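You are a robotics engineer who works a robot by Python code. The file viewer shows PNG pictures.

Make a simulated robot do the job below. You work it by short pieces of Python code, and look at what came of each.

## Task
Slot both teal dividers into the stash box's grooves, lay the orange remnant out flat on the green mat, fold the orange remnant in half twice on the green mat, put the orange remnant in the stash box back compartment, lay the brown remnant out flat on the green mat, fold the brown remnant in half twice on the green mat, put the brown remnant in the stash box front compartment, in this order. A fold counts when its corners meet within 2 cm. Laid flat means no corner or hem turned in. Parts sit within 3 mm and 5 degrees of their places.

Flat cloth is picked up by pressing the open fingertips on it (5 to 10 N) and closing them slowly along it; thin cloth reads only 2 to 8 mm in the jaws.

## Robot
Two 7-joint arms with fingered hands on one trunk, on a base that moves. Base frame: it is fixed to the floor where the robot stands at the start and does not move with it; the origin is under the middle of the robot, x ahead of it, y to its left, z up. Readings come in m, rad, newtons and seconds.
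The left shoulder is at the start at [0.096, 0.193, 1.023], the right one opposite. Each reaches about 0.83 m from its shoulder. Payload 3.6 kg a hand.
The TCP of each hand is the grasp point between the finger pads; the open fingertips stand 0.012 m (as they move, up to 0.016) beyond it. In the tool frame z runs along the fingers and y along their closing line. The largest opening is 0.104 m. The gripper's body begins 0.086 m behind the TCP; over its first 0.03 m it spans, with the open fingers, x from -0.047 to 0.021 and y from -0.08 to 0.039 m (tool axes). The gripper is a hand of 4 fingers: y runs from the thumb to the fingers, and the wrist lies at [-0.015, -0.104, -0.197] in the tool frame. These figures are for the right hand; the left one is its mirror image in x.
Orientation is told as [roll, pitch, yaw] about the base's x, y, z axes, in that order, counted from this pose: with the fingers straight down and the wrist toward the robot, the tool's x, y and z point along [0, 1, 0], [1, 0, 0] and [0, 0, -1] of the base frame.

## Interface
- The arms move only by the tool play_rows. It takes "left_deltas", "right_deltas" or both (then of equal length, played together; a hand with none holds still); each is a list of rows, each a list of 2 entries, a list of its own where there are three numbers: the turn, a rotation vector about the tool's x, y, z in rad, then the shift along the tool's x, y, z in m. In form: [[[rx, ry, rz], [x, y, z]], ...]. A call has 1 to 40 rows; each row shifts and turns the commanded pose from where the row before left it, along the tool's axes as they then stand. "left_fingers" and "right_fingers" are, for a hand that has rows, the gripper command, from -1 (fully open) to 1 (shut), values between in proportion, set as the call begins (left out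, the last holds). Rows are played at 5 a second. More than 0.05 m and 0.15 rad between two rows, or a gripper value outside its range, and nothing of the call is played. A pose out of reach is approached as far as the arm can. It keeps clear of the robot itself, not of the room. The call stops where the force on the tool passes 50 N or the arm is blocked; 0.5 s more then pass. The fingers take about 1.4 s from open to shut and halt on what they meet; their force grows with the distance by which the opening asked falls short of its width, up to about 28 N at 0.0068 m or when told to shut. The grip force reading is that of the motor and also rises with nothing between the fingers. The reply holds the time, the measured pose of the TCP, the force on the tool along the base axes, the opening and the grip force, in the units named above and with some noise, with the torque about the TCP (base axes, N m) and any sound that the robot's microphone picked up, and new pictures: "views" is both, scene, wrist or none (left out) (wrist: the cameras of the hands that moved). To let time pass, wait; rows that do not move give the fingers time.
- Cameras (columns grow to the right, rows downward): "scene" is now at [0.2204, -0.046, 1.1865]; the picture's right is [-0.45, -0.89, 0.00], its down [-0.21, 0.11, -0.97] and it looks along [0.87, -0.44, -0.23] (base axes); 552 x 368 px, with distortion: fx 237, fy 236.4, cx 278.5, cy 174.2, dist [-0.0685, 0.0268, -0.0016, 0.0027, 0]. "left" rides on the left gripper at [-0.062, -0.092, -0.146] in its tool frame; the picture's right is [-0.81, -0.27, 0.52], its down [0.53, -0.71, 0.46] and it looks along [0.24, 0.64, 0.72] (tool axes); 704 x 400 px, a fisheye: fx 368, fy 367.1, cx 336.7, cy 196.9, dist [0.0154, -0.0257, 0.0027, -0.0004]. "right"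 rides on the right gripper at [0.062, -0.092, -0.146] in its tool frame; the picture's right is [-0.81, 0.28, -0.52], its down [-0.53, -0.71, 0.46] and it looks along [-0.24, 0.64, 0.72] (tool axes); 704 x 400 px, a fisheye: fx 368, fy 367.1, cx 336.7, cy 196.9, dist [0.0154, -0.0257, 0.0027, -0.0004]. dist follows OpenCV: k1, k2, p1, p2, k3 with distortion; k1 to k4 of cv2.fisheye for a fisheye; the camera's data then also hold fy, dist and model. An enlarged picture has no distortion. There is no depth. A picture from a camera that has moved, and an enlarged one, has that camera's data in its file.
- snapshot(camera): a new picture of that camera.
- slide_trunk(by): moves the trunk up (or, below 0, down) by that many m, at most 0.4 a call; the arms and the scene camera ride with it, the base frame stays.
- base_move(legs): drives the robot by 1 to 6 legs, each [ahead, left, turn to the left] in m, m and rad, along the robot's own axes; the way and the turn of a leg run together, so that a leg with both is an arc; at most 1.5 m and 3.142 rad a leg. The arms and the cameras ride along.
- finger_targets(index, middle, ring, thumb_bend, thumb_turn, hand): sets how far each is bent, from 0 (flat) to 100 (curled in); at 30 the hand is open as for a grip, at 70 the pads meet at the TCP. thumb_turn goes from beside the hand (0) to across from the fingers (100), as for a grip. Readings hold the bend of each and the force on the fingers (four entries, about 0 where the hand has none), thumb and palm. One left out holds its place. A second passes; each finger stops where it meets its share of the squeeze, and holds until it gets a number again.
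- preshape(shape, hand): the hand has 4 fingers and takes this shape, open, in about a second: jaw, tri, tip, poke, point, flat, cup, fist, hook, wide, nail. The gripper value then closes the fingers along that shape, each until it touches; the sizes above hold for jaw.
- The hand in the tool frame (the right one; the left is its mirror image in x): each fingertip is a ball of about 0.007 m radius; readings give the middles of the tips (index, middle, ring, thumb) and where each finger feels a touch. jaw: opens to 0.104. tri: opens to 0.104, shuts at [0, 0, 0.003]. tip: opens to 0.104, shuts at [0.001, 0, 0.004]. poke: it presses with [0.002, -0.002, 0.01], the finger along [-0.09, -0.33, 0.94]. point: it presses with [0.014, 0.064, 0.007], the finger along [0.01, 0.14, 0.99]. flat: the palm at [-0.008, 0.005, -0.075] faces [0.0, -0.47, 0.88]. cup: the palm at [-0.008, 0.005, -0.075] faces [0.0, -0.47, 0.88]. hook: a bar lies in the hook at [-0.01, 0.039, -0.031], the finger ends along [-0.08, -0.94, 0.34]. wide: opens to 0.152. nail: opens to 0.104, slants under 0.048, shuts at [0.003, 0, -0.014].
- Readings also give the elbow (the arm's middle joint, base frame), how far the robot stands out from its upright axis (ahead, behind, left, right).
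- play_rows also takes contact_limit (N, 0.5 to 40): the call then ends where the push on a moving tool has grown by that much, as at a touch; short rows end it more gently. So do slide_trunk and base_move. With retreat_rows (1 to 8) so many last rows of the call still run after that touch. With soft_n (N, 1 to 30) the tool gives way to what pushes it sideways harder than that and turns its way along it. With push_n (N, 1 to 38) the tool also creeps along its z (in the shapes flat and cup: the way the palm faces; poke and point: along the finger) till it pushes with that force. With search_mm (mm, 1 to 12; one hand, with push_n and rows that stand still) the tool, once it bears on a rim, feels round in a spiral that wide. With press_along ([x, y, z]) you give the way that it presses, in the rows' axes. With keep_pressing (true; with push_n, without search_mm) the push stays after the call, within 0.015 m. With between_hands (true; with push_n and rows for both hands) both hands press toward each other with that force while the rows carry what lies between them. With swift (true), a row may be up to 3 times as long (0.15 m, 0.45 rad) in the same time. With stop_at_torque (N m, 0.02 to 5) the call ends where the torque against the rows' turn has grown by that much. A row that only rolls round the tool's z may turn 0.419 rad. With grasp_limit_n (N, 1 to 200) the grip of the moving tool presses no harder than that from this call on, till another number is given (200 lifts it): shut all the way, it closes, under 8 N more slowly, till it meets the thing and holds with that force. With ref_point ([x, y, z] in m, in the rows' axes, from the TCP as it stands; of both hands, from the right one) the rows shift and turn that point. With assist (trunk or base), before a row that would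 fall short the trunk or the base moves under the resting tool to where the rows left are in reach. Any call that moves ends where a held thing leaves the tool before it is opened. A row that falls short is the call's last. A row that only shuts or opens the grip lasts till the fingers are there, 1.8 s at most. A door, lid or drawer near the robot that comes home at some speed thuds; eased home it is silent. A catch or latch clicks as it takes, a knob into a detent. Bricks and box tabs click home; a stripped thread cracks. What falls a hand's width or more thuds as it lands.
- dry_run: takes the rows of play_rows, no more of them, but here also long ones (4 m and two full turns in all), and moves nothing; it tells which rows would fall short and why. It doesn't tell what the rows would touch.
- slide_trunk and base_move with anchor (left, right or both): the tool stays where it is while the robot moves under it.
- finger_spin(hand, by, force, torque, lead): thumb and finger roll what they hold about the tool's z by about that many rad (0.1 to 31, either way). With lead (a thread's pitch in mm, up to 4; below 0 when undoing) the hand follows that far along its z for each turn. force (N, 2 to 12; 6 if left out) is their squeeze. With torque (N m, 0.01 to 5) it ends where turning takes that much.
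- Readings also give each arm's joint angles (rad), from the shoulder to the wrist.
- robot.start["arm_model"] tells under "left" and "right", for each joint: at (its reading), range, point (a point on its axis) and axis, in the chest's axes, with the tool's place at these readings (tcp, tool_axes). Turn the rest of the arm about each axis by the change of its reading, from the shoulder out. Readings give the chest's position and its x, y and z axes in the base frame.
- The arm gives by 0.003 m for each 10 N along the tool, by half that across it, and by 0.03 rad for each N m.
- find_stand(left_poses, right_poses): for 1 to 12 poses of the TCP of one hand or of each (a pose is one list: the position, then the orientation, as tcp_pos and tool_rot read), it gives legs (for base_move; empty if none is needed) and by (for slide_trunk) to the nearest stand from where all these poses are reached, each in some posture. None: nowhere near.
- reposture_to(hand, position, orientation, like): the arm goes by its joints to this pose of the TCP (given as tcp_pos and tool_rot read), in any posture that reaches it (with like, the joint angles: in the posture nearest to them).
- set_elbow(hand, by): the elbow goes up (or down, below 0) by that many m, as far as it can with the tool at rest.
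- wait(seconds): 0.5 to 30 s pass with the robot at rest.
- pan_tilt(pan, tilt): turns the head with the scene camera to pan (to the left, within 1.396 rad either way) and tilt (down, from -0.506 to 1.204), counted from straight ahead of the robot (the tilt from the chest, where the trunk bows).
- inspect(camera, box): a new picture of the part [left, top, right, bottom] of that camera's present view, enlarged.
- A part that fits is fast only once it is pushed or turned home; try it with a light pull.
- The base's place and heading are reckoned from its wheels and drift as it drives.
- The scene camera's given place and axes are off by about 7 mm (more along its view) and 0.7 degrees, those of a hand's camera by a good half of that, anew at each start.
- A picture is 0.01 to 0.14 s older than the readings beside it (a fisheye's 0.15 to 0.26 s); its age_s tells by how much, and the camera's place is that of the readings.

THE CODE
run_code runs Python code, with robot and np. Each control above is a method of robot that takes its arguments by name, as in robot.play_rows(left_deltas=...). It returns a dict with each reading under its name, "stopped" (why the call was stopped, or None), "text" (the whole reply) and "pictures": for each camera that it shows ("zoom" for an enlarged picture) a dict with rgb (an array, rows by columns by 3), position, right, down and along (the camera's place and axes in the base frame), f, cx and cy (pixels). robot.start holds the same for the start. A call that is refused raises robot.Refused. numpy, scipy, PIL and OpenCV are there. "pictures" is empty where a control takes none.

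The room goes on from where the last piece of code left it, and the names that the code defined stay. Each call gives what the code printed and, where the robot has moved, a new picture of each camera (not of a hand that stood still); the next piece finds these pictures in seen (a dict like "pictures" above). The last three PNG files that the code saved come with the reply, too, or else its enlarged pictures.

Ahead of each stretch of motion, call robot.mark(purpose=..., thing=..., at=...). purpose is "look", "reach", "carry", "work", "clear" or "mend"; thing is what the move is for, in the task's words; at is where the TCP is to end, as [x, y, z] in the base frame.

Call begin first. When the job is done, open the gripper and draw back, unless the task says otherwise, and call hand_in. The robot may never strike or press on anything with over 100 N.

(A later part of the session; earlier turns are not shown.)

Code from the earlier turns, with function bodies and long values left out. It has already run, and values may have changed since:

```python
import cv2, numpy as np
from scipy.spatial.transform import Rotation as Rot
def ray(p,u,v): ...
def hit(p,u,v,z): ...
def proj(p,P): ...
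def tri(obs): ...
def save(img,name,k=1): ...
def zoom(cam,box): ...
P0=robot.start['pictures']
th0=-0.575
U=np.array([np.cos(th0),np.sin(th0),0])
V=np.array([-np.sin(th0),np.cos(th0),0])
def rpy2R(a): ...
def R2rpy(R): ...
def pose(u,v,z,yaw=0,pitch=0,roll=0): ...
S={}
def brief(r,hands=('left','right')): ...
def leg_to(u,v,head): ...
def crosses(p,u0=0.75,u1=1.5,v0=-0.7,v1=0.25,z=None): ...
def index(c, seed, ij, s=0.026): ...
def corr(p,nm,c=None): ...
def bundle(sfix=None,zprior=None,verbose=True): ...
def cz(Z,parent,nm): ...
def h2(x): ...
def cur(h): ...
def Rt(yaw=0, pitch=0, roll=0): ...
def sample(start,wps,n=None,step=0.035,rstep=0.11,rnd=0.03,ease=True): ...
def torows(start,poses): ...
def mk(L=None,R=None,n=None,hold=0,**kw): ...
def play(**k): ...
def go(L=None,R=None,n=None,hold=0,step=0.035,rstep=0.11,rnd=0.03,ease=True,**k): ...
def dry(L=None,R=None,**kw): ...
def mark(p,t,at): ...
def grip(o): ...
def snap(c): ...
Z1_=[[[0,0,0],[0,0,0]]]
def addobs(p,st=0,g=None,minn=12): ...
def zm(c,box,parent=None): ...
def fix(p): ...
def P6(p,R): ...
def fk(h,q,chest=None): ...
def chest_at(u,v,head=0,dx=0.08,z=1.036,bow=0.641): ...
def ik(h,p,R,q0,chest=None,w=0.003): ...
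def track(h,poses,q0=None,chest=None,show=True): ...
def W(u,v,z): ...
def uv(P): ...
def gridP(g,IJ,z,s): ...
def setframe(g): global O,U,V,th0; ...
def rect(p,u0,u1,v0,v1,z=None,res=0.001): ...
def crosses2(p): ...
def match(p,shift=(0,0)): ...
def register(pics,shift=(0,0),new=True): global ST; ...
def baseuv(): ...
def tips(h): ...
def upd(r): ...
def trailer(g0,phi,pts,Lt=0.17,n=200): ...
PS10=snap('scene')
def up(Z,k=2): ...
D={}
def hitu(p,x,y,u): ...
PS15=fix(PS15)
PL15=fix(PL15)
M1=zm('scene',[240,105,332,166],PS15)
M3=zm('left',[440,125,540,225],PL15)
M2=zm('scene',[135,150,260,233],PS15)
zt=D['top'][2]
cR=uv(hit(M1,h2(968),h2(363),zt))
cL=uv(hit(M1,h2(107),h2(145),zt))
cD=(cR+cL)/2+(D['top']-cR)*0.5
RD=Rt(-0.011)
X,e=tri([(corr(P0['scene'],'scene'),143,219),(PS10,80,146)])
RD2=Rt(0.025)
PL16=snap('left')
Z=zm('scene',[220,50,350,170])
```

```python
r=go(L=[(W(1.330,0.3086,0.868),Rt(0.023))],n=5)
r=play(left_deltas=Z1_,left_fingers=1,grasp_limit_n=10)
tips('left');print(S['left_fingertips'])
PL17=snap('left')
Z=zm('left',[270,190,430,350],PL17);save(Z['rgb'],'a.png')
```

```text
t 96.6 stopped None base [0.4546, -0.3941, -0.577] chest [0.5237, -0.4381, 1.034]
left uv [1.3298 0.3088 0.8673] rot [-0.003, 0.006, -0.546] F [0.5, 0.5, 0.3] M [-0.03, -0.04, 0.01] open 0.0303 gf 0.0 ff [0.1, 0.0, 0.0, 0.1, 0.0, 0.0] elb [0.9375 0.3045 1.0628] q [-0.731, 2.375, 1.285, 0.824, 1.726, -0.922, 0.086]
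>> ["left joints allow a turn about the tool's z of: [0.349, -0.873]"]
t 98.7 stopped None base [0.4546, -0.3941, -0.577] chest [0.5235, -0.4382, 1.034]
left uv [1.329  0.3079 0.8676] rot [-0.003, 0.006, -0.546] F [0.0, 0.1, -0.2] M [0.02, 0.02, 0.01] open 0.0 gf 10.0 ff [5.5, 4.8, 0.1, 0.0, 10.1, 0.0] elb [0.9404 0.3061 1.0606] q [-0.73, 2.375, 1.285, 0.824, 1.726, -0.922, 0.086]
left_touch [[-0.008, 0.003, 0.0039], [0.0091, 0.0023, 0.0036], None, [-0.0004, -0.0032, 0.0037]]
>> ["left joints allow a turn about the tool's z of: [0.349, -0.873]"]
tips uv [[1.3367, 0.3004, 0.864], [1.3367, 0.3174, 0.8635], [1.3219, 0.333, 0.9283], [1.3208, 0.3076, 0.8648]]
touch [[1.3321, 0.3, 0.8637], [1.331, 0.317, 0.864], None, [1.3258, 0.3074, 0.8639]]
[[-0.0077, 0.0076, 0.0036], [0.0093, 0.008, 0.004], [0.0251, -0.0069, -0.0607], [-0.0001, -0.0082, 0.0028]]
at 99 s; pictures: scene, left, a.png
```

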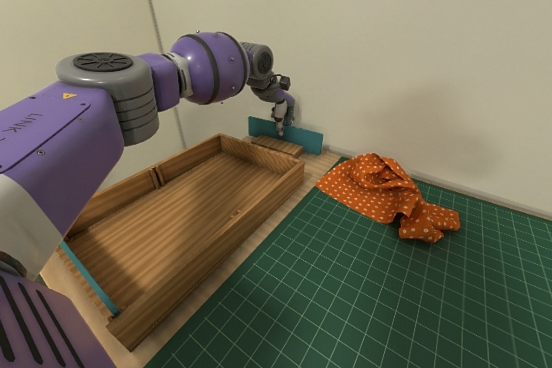

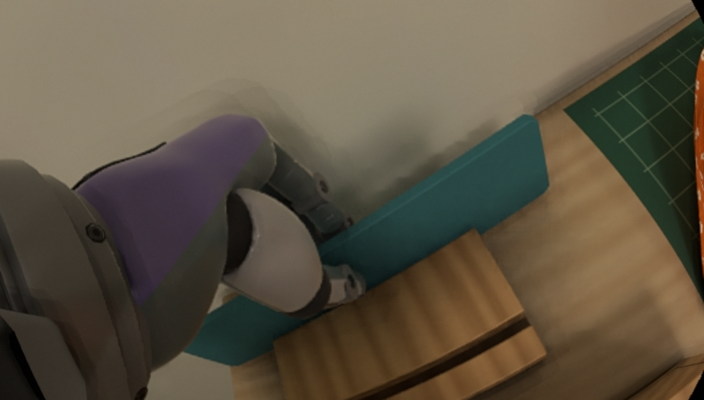

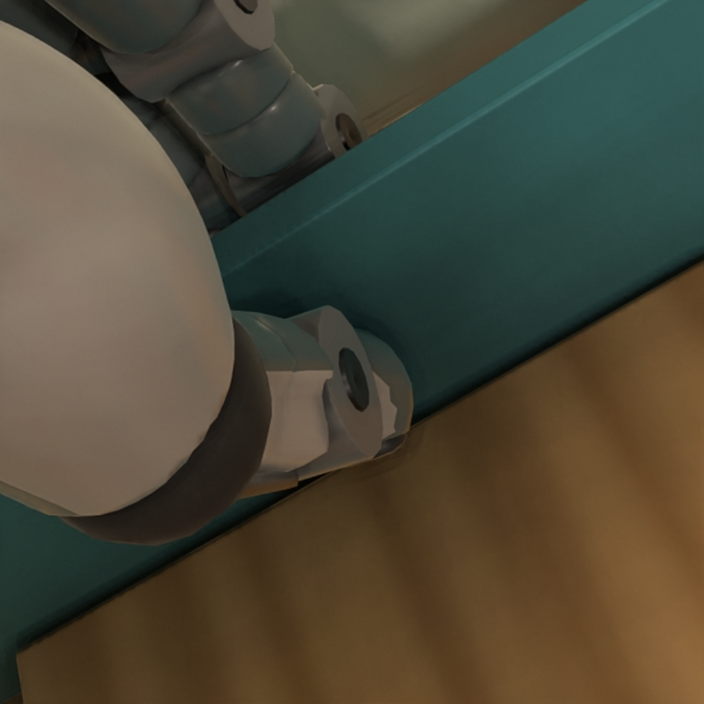

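```python
mark('carry','teal divider',W(1.005,0.303,0.87))
r=go(L=[(W(1.329,0.308,0.94),Rt(0.023)),(W(1.28,0.306,0.945),Rt(0.0))],step=0.02,rnd=0.02)
tips('left');print(S['left_fingertips'])
PL18=snap('left')
save(np.vstack([PL17['rgb'],PL18['rgb']]),'a.png')
```

```text
t 100.8 stopped None base [0.4546, -0.3941, -0.577] chest [0.5237, -0.4382, 1.034]
left uv [1.2796 0.3043 0.946 ] rot [0.003, -0.002, -0.568] F [0.0, -0.4, -0.7] M [0.0, 0.02, 0.01] open 0.0 gf 10.2 ff [5.6, 5.2, 0.0, 0.0, 10.7, 0.0] elb [0.8925 0.342  1.0994] q [-0.499, 2.21, 1.241, 1.133, 1.662, -1.059, 0.208]
left_touch [[-0.0092, 0.0034, 0.0043], [0.0078, 0.0032, 0.0027], None, [0.0003, -0.0023, 0.0042]]
>> ["left joints allow a turn about the tool's z of: [0.698, -1.222]"]
tips uv [[1.2876, 0.2955, 0.9421], [1.2876, 0.3119, 0.9417], [1.2757, 0.3294, 1.0123], [1.2714, 0.3042, 0.9432]]
touch [[1.283, 0.2952, 0.9417], [1.2828, 0.3121, 0.9433], None, [1.2773, 0.3046, 0.9418]]
[[-0.0089, 0.008, 0.0039], [0.0075, 0.008, 0.0043], [0.0253, -0.0038, -0.0662], [-0.0001, -0.0082, 0.0028]]
at 101 s; pictures: scene, left, a.png
```

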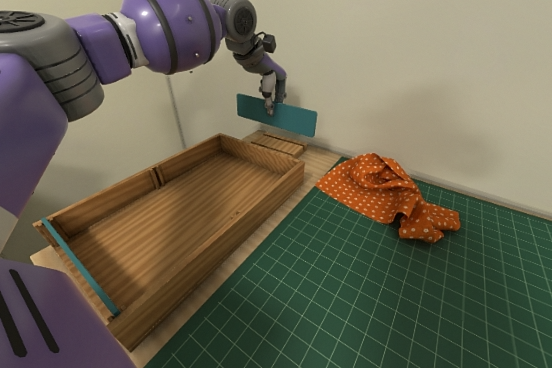

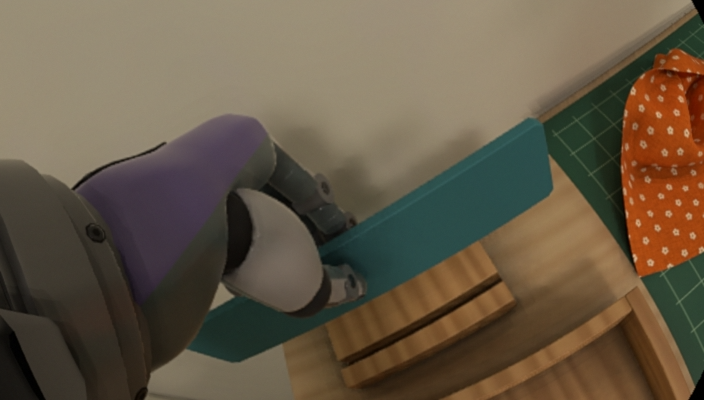

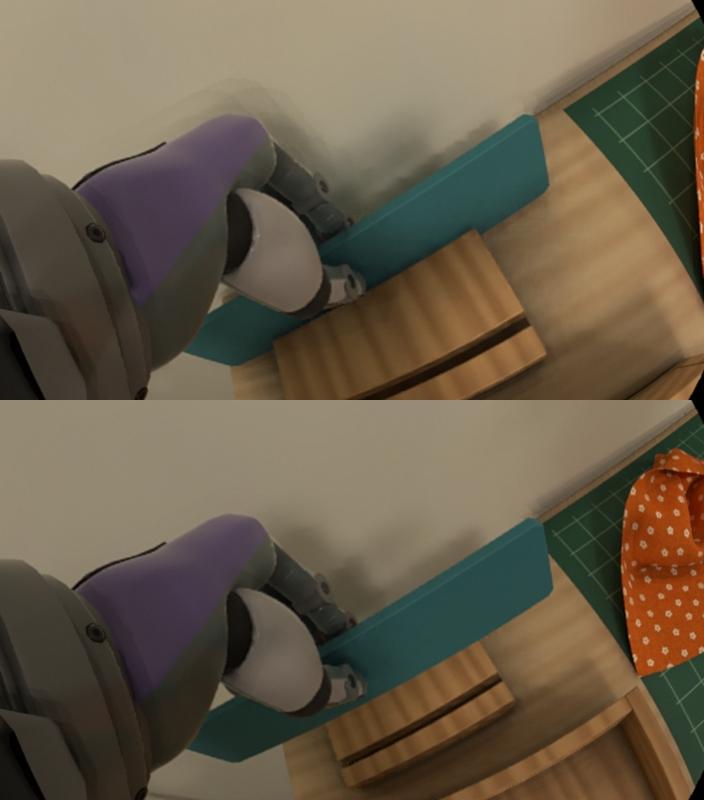

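```python
lg=leg_to(0.575,-0.16,th0-0.01);print(lg)
r=upd(robot.base_move(legs=[lg]));print(r['stopped'],baseuv())
PS19=snap('scene');PL19=snap('left');PR19=snap('right')
register([PS19,PL19,PR19]);print(baseuv(),uv(S['left_tcp_pos']))
RD=Rt(-0.012)
r=go(L=[(W(1.03,0.30,0.945),RD),(W(1.004,0.303,0.928),RD)],step=0.028,rnd=0.015,hold=1)
PL20=snap('left');PS20=snap('scene')
print(proj(PS20,[W(1.004,0.185,0.88),W(1.004,0.42,0.88)]),proj(PL20,[W(1.004,0.185,0.88),W(1.004,0.42,0.88)]))
def zat(c,par,P,w):
    x,y=proj(par,P); H_,W_=par['rgb'].shape[:2]; hh=w if c!='scene' else w*2/3
    x=np.clip(x,w/2,W_-w/2);y=np.clip(y,hh/2,H_-hh/2)
    return zm(c,[x-w/2,y-hh/2,x+w/2,y+hh/2],par)
M1=zat('scene',PS20,W(1.004,0.185,0.885),60);M2=zat('scene',PS20,W(1.004,0.42,0.885),60);M3=zat('left',PL20,W(1.004,0.185,0.885),110);M4=zat('left',PL20,W(1.004,0.42,0.885),110)
save(up(M1),'a.png');save(up(M2),'b.png');save(np.hstack([M3['rgb'],M4['rgb']]),'c.png')
```

```text
[-0.019542147089745714, -0.07853213503829196, -0.0024074392767933217]
None [ 0.5769 -0.1568 -0.0136]
scene 518 250 seen minus expected mm [-0.8497 -0.2212] [-0. -0.] [22. 19.]
left 47 19 seen minus expected mm [-1.6677 -4.3391] [-0. -0.] [ 9. 13.]
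right 697 286 seen minus expected mm [-0.8012 -1.1025] [-0.  1.] [21. 28.]
g [ 1.3577  0.1267 -0.0078] rms 0.5033478689654167
[ 0.5778 -0.1566 -0.012 ] [1.2607 0.2277 0.9448]
t 105.5 stopped None base [0.3985, -0.4477, -0.583] chest [0.4633, -0.4943, 1.0326]
left uv [1.0047 0.3031 0.9284] rot [-0.003, -0.004, -0.585] F [0.1, -0.1, -0.1] M [0.01, 0.0, 0.01] open 0.0 gf 10.1 ff [5.4, 4.6, 0.1, 0.0, 9.9, 0.1] elb [0.647  0.3446 0.9847] q [-0.204, 1.326, 1.346, 1.981, 1.497, -1.438, 0.168]
left_touch [[-0.0094, 0.0031, 0.0041], [0.0086, 0.0033, 0.0029], None, [-0.001, -0.0032, 0.0044]]
>> ["left joints allow a turn about the tool's z of: [2.967, -1.396]"]
[[211.8296 188.8957]
 [142.0496 153.4066]] [[540.7584 190.6468]
 [245.9833 360.1278]]
at 106 s; pictures: scene, right, left, a.png, b.png, c.png
```

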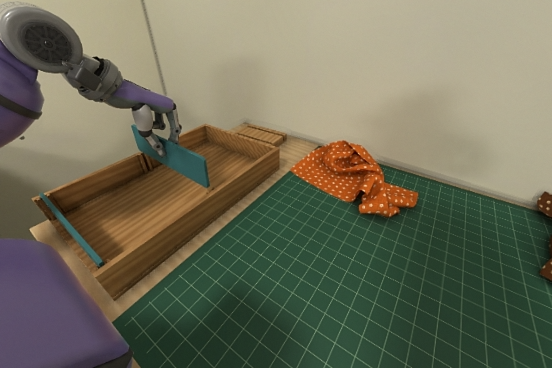

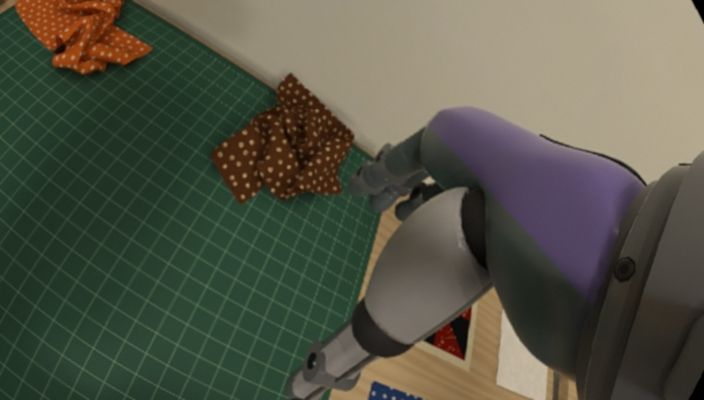

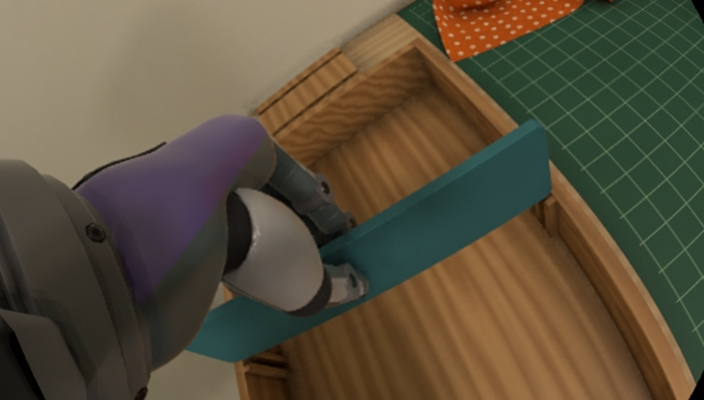

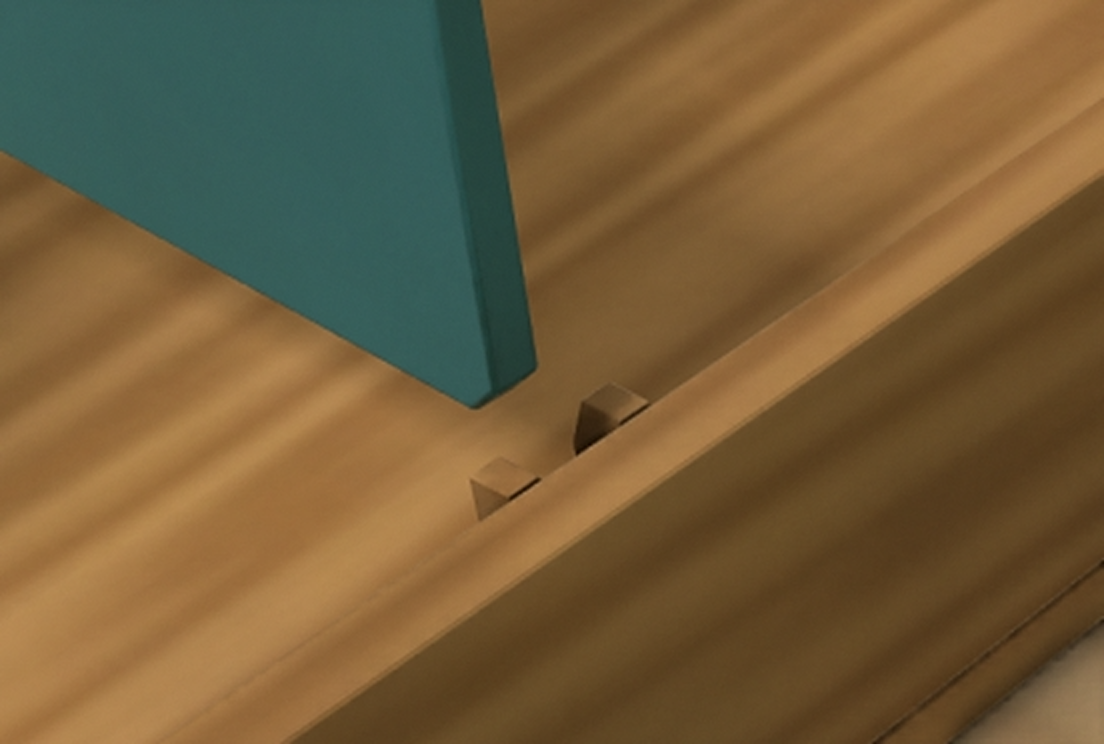

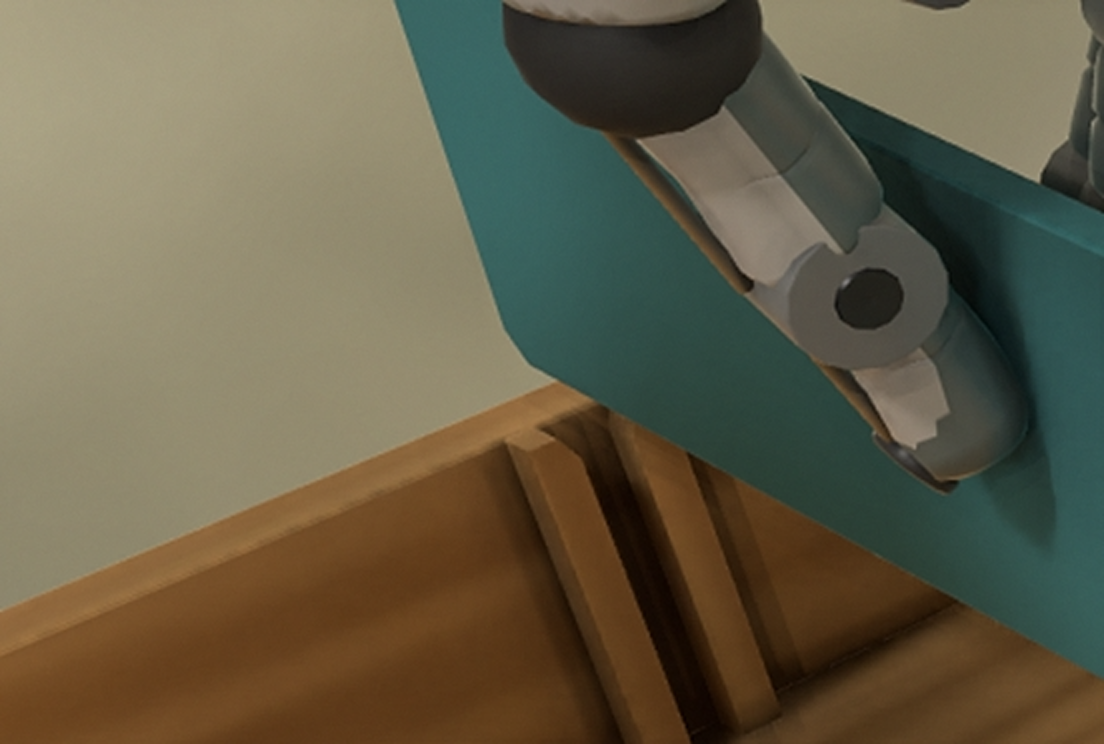

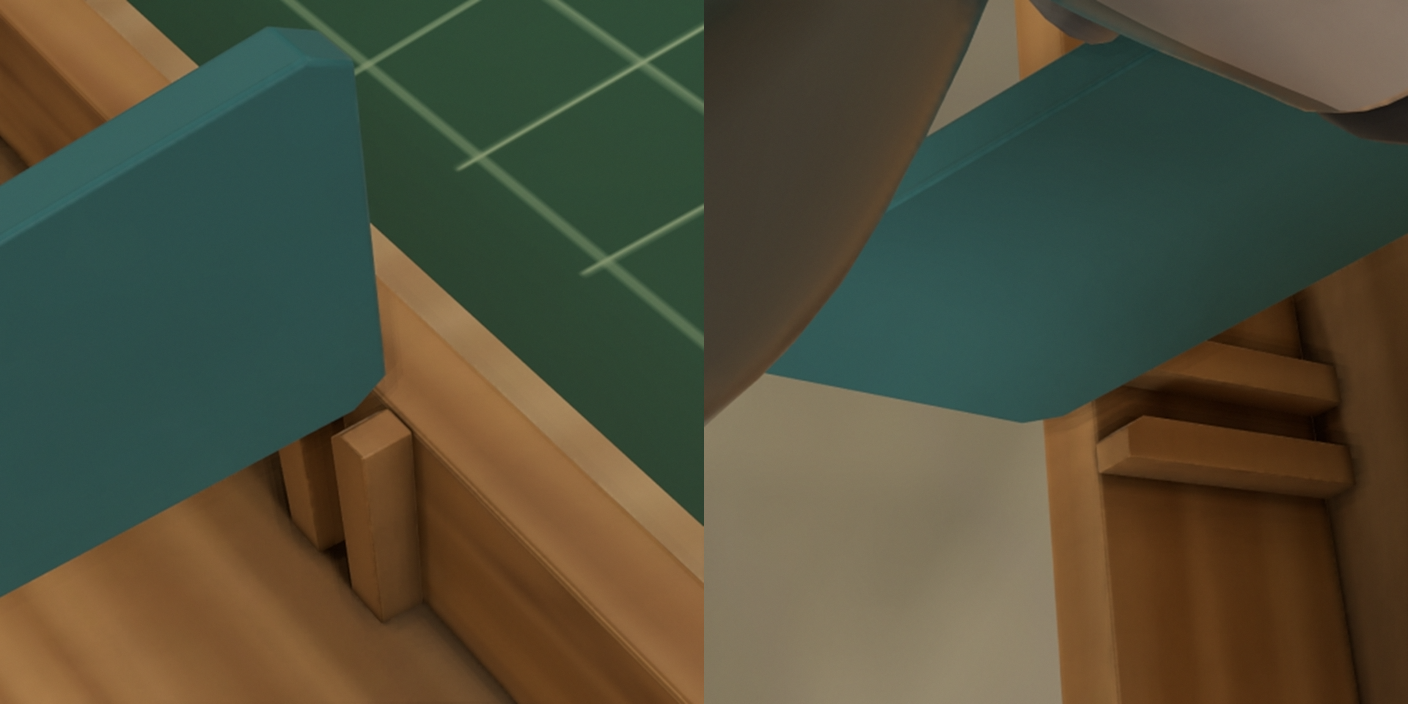

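```python
for n,A,a,B,b in [('pl R bot',M1,(475,410),M3,(357,409)),('pl R side',M1,(492,394),M3,(385,376)),('r1 tf',M1,(470,477),M3,(360,459)),('r1 tb',M1,(497,457),M3,(332,436)),('r1 wf',M1,(510,499),M3,(411,433)),('pl L bot',M2,(528,363),M4,(360,416)),('pl L side',M2,(505,329),M4,(321,423)),('L r1 tf',M2,(531,453),M4,(402,473)),('L r1 tb',M2,(557,441),M4,(404,450)),('L r1 wf',M2,(504,440),M4,(393,470))]:
    X,e=tri([(A,h2(a[0]),h2(a[1])),(B,*b)]);zz=0.8785 if 'r1' in n else (0.8868 if 'bot' in n else 0.8908)
    print(n,uv(X),e,'scene',uv(hit(A,h2(a[0]),h2(a[1]),zz))[:2],'left',uv(hit(B,*b,zz))[:2])
print('top R',uv(tri([(PS20,*proj(PS20,W(1.0,0.19,0.95))),(M3,312,62)])[0]), hitu(M3,312,62,1.001))
```

```text
pl R bot [0.9943 0.1861 0.8879] [0.0004, 0.0004] scene [0.9946 0.1873] left [0.9952 0.1857]
pl R side [0.9942 0.1827 0.8916] [0.0006, 0.0006] scene [0.9941 0.1834] left [0.9952 0.1822]
r1 tf [0.9927 0.1874 0.8796] [0.0002, 0.0002] scene [0.9933 0.1886] left [0.9934 0.1871]
r1 tb [0.9967 0.1879 0.8794] [0.0004, 0.0004] scene [0.997  0.1888] left [0.9975 0.1875]
r1 wf [0.9925 0.1815 0.8797] [0.0002, 0.0002] scene [0.9932 0.1827] left [0.9932 0.181 ]
pl L bot [1.0005 0.4199 0.8898] [0.0, 0.0] scene [1.003  0.4259] left [1.0019 0.4226]
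pl L side [1.0007 0.4233 0.8936] [0.0001, 0.0001] scene [1.0032 0.4292] left [1.002 0.426]
L r1 tf [0.9983 0.427  0.8744] [0.0013, 0.0013] scene [0.9965 0.419 ] left [0.9953 0.4236]
L r1 tb [1.001  0.4253 0.8753] [0.0015, 0.0015] scene [1.0002 0.4192] left [0.9981 0.4228]
L r1 wf [0.9963 0.4251 0.8786] [0.0, 0.0] scene [0.9964 0.4252] left [0.9963 0.4251]
top R [0.9964 0.1861 0.9522] [1.001  0.183  0.9435]
at 106 s; pictures: none, as the robot has not moved
```

```python
Z=zm('scene',[120,110,240,200],PS20);save(up(Z),'a.png')
for z_ in (0.949,0.95,0.951): print(uv(hit(M3,312,62,z_)),uv(hit(M3,354,63,z_-0.004)))
print(uv(hit(M3,357,409,0.888)),uv(hit(M3,385,376,0.892)))
```

```text
[0.9973 0.1852 0.949 ] [0.9976 0.1814 0.945 ]
[0.9967 0.1856 0.95  ] [0.9969 0.1818 0.946 ]
[0.996 0.186 0.951] [0.9963 0.1822 0.947 ]
[0.9947 0.186  0.888 ] [0.9947 0.1826 0.892 ]
at 106 s; pictures: a.png
```

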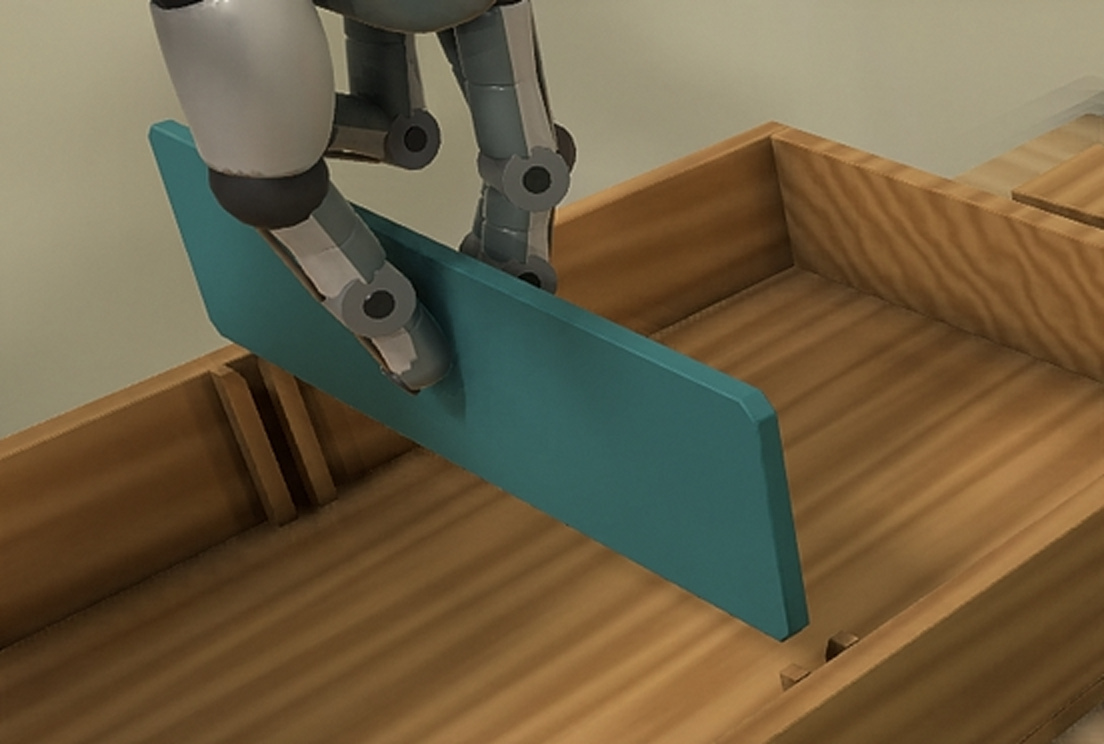

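```python
p,R=cur('left')
Rn=Rot.from_rotvec(0.012*np.array([0,0,1.])-0.03*V-0.008*U).as_matrix()@R
r=go(L=[(p+0.0022*U+np.array([0,0,-0.006]),Rn)],n=4,hold=1)
PL20=snap('left');PS20=snap('scene')
M1=zat('scene',PS20,W(1.004,0.185,0.885),60);M2=zat('scene',PS20,W(1.004,0.42,0.885),60);M3=zat('left',PL20,W(1.004,0.185,0.885),110);M4=zat('left',PL20,W(1.004,0.42,0.885),110)
save(up(M1),'a.png');save(up(M2),'b.png');save(np.hstack([M3['rgb'],M4['rgb']]),'c.png')
```

```text
t 106.6 stopped None base [0.3985, -0.4477, -0.583] chest [0.4632, -0.4942, 1.0326]
left uv [1.005  0.3026 0.9232] rot [-0.009, -0.03, -0.574] F [-0.2, 0.1, -0.8] M [0.03, 0.02, 0.0] open 0.0 gf 9.6 ff [5.4, 4.5, 0.1, 0.0, 9.9, 0.0] elb [0.642  0.3424 0.9795] q [-0.206, 1.302, 1.33, 2.0, 1.48, -1.4, 0.178]
left_touch [[-0.0089, 0.0034, 0.0034], [0.0089, 0.0032, 0.003], None, [-0.0016, -0.003, 0.0038]]
>> ["left joints allow a turn about the tool's z of: [2.967, -1.396]"]
at 107 s; pictures: scene, left, a.png, b.png, c.png
```

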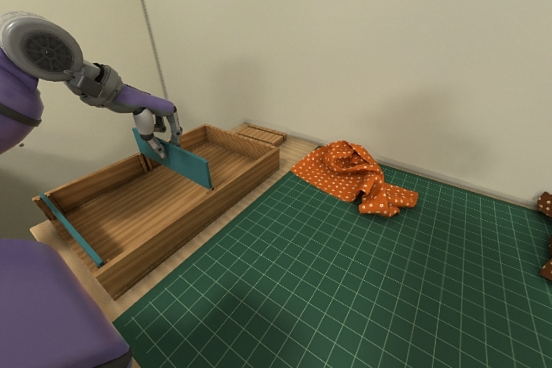

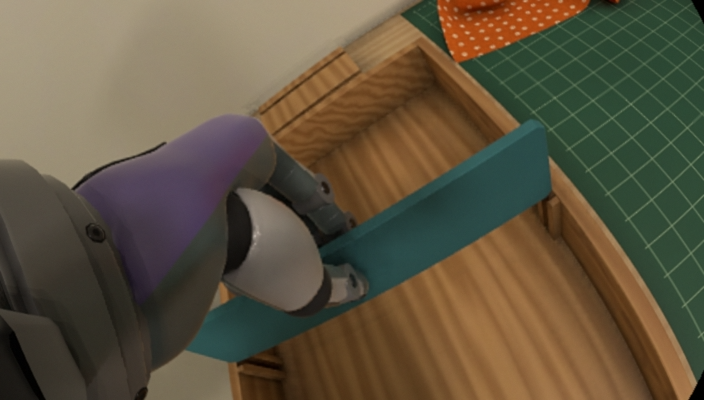

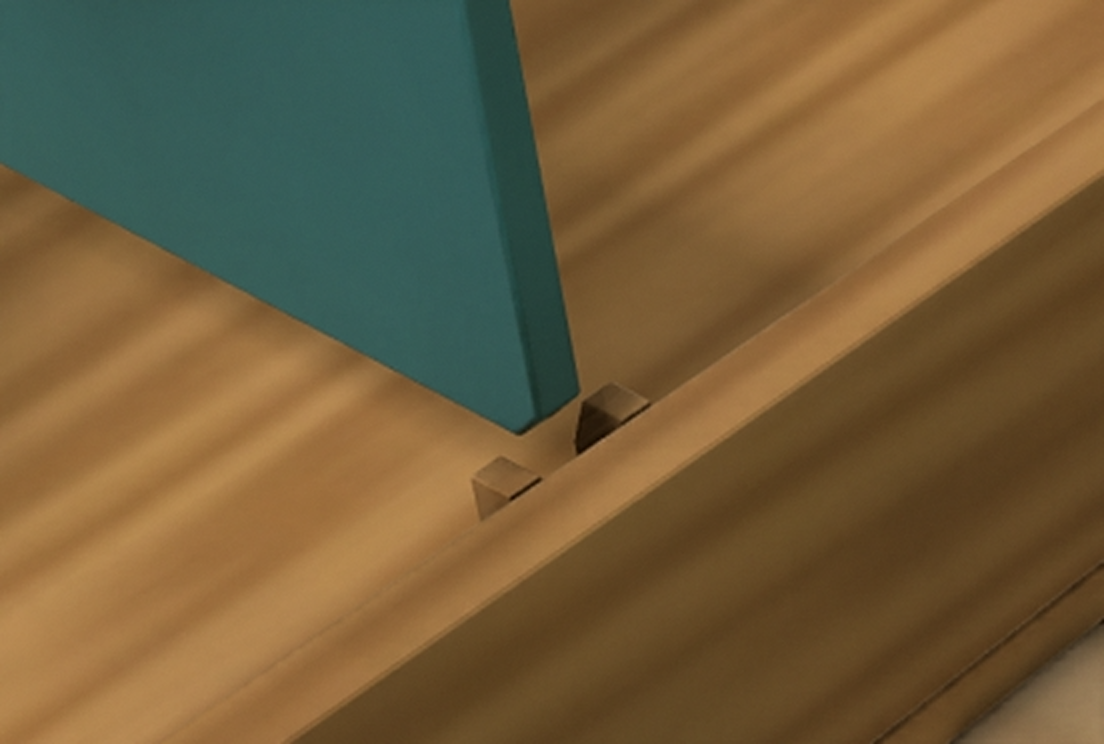

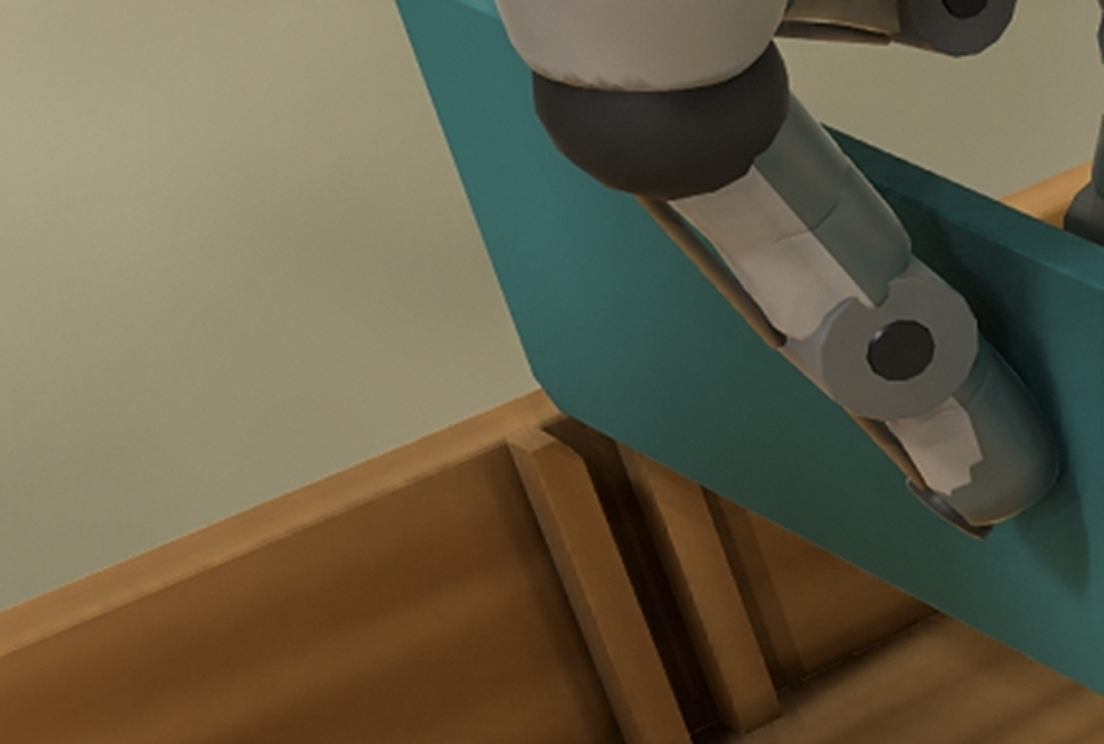

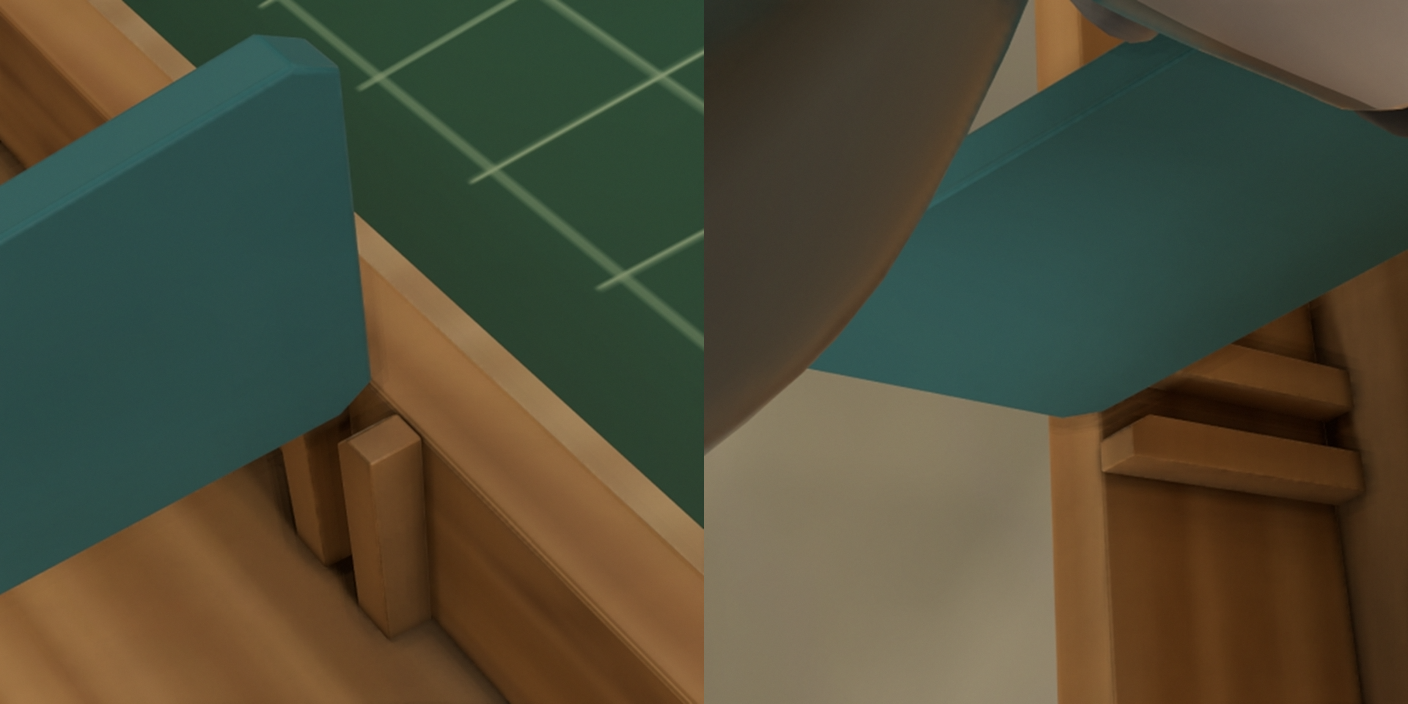

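```python
for n,A,a,B,b in [('pl R bot',M1,(520,436),M3,(342,413)),('pl R side',M1,(536,421),M3,(372,379)),('r1 tb',M1,(498,457),M3,(338,441)),('r1 wf',M1,(511,499),M3,(421,438)),('pl L bot',M2,(560,410),M4,(396,411)),('pl L side',M2,(535,377),M4,(356,417)),('L r1 wf',M2,(504,440),M4,(397,468))]:
    X,e=tri([(A,h2(a[0]),h2(a[1])),(B,*b)]);print(n,uv(X),e);D[n]=uv(X)
eR=D['r1 tb'][0]+0.0025-D['pl R bot'][0]; eL=D['L r1 wf'][0]+0.0063-D['pl L bot'][0]
ev=((D['r1 wf'][1]+D['L r1 wf'][1])-(D['pl R side'][1]+D['pl L side'][1]))/2
print(eR,eL,ev)
if max(abs(eR),abs(eL),abs(ev))<0.003:
    p,R=cur('left');Rn=Rot.from_euler('z',(eR-eL)/0.233).as_matrix()@R; p=p+(eR+eL)/2*U+ev*V
    mark('work','teal divider',p+np.array([0,0,-0.055]))
    r=go(L=[(p+np.array([0,0,-0.003]),Rn),(p+np.array([0,0,-0.062]),Rn)],n=16,rnd=0.001,ease=False,contact_limit=7)
    PL21=snap('left');Z=zm('scene',[120,110,240,200]);save(up(Z),'a.png')
```

```text
pl R bot [0.998  0.1858 0.8819] [0.0, 0.0]
pl R side [0.9977 0.1822 0.8858] [0.0002, 0.0002]
r1 tb [0.9963 0.1877 0.8796] [0.0001, 0.0001]
r1 wf [0.9919 0.1812 0.8799] [0.0001, 0.0001]
pl L bot [1.0024 0.4213 0.8813] [0.0002, 0.0002]
pl L side [1.0026 0.4251 0.885 ] [0.0002, 0.0002]
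L r1 wf [0.9956 0.4235 0.8794] [0.0, 0.0]
0.0007976431371331527 -0.00047858113754983833 -0.001321604828606937
t 109.2 stopped stopped in row 10 (left hand): the force on the tool changed by as much as was asked; the commanded pose now lies on the row's line, as far along as the tool got base [0.3984, -0.4477, -0.583] chest [0.463, -0.4942, 1.0325]
left uv [1.0064 0.3008 0.8915] rot [-0.008, -0.027, -0.565] F [0.3, -0.5, -1.0] M [-0.02, -0.03, 0.0] open 0.0 gf 10.2 ff [6.4, 4.6, 0.0, 0.0, 11.2, 0.1] elb [0.631  0.3378 0.9713] q [-0.225, 1.262, 1.262, 2.035, 1.433, -1.325, 0.19]
left_touch [[-0.0087, 0.0029, 0.0048], [0.0097, 0.0028, 0.0032], None, [-0.0014, -0.0034, 0.0042]]
>> ["left joints allow a turn about the tool's z of: [2.967, -2.793]", "stopped in row 10 (left hand): the force on the tool changed by as much as was asked; the commanded pose now lies on the row's line, as far along as the tool got"]
at 109 s; pictures: scene, left, a.png
```

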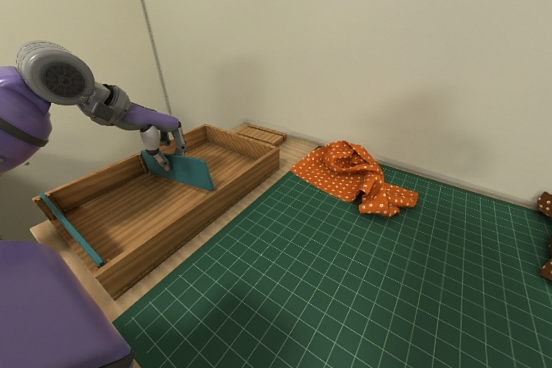

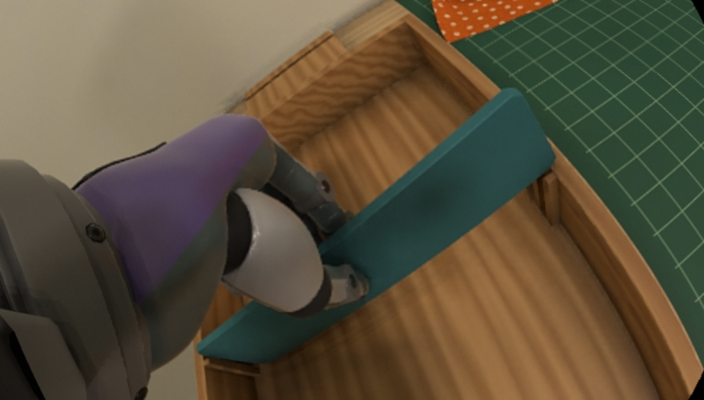

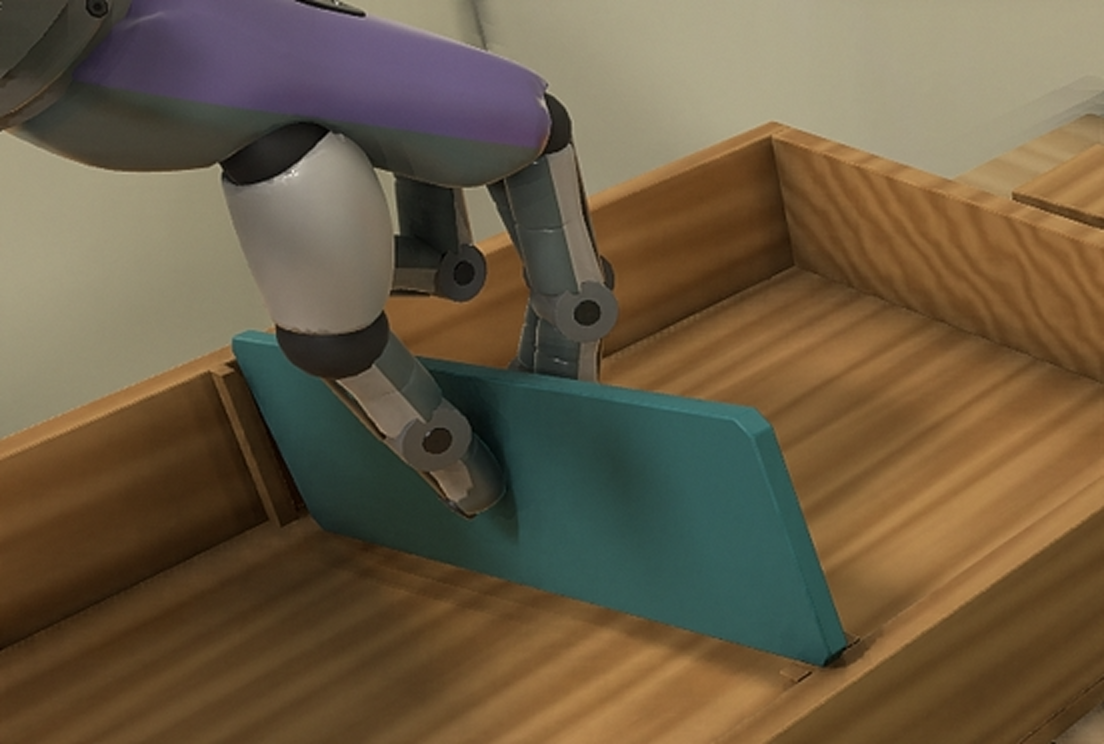

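```python
a=hitu(Z,h2(824),h2(667),0.999);b=hitu(Z,h2(324),h2(529),1.002);c=hitu(Z,h2(735),h2(421),0.999);d=hitu(Z,h2(234),h2(341),1.002)
print(a,b,c,d); tilt=np.mean([np.arctan2(a[2]-b[2],b[1]-a[1]),np.arctan2(c[2]-d[2],d[1]-c[1])]);print(tilt)
print([hitu(PL21,x,y,u_) for x,y,u_ in [(549,171,0.999),(270,363,1.002),(513,97,0.999),(199,352,1.002)]])
```

```text
[0.999  0.1804 0.88  ] [1.002  0.4055 0.8285] [0.999  0.1933 0.9402] [1.002  0.4171 0.888 ]
0.22697703156951876
[array([0.999 , 0.1816, 0.8778]), array([1.002 , 0.4077, 0.8259]), array([0.999 , 0.1932, 0.941 ]), array([1.002 , 0.4184, 0.8875])]
at 109 s; pictures: none, as the robot has not moved
```

```python
p,R=cur('left'); piv=W(1.002,0.181,0.879); wp=[]
for f in np.linspace(0,1,9)[1:]:
    Q=Rot.from_rotvec(0.227*f*U).as_matrix()
    wp.append((piv+Q@(p-piv)+0.0058*f**2*V+np.array([0,0,0.0045*min(1,2*f)]),Q@R))
mark('mend','teal divider',wp[-1][0])
r=go(L=wp,n=9,rnd=0.001,hold=1)
PL20=snap('left');PS20=snap('scene')
M1=zat('scene',PS20,W(1.004,0.185,0.885),60);M2=zat('scene',PS20,W(1.004,0.42,0.885),60);M3=zat('left',PL20,W(1.004,0.185,0.885),110);M4=zat('left',PL20,W(1.004,0.42,0.885),110)
save(up(M1),'a.png');save(up(M2),'b.png');save(np.hstack([M3['rgb'],M4['rgb']]),'c.png')
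```

```text
t 111.4 stopped None base [0.3985, -0.4477, -0.583] chest [0.4632, -0.4942, 1.0326]
left uv [1.0058 0.3007 0.9238] rot [0.217, -0.03, -0.57] F [-0.2, 0.2, -0.7] M [-0.01, -0.01, -0.01] open 0.0 gf 9.9 ff [6.0, 4.4, 0.1, 0.1, 10.5, 0.1] elb [0.6443 0.3407 0.9844] q [-0.213, 1.33, 1.319, 2.138, 1.274, -1.45, 0.243]
left_touch [[-0.009, 0.0021, 0.0041], [0.0075, 0.0031, 0.0024], None, [-0.0011, -0.003, 0.0035]]
>> ["left joints allow a turn about the tool's z of: [3.316, -1.222]"]
at 111 s; pictures: scene, left, a.png, b.png, c.png
```

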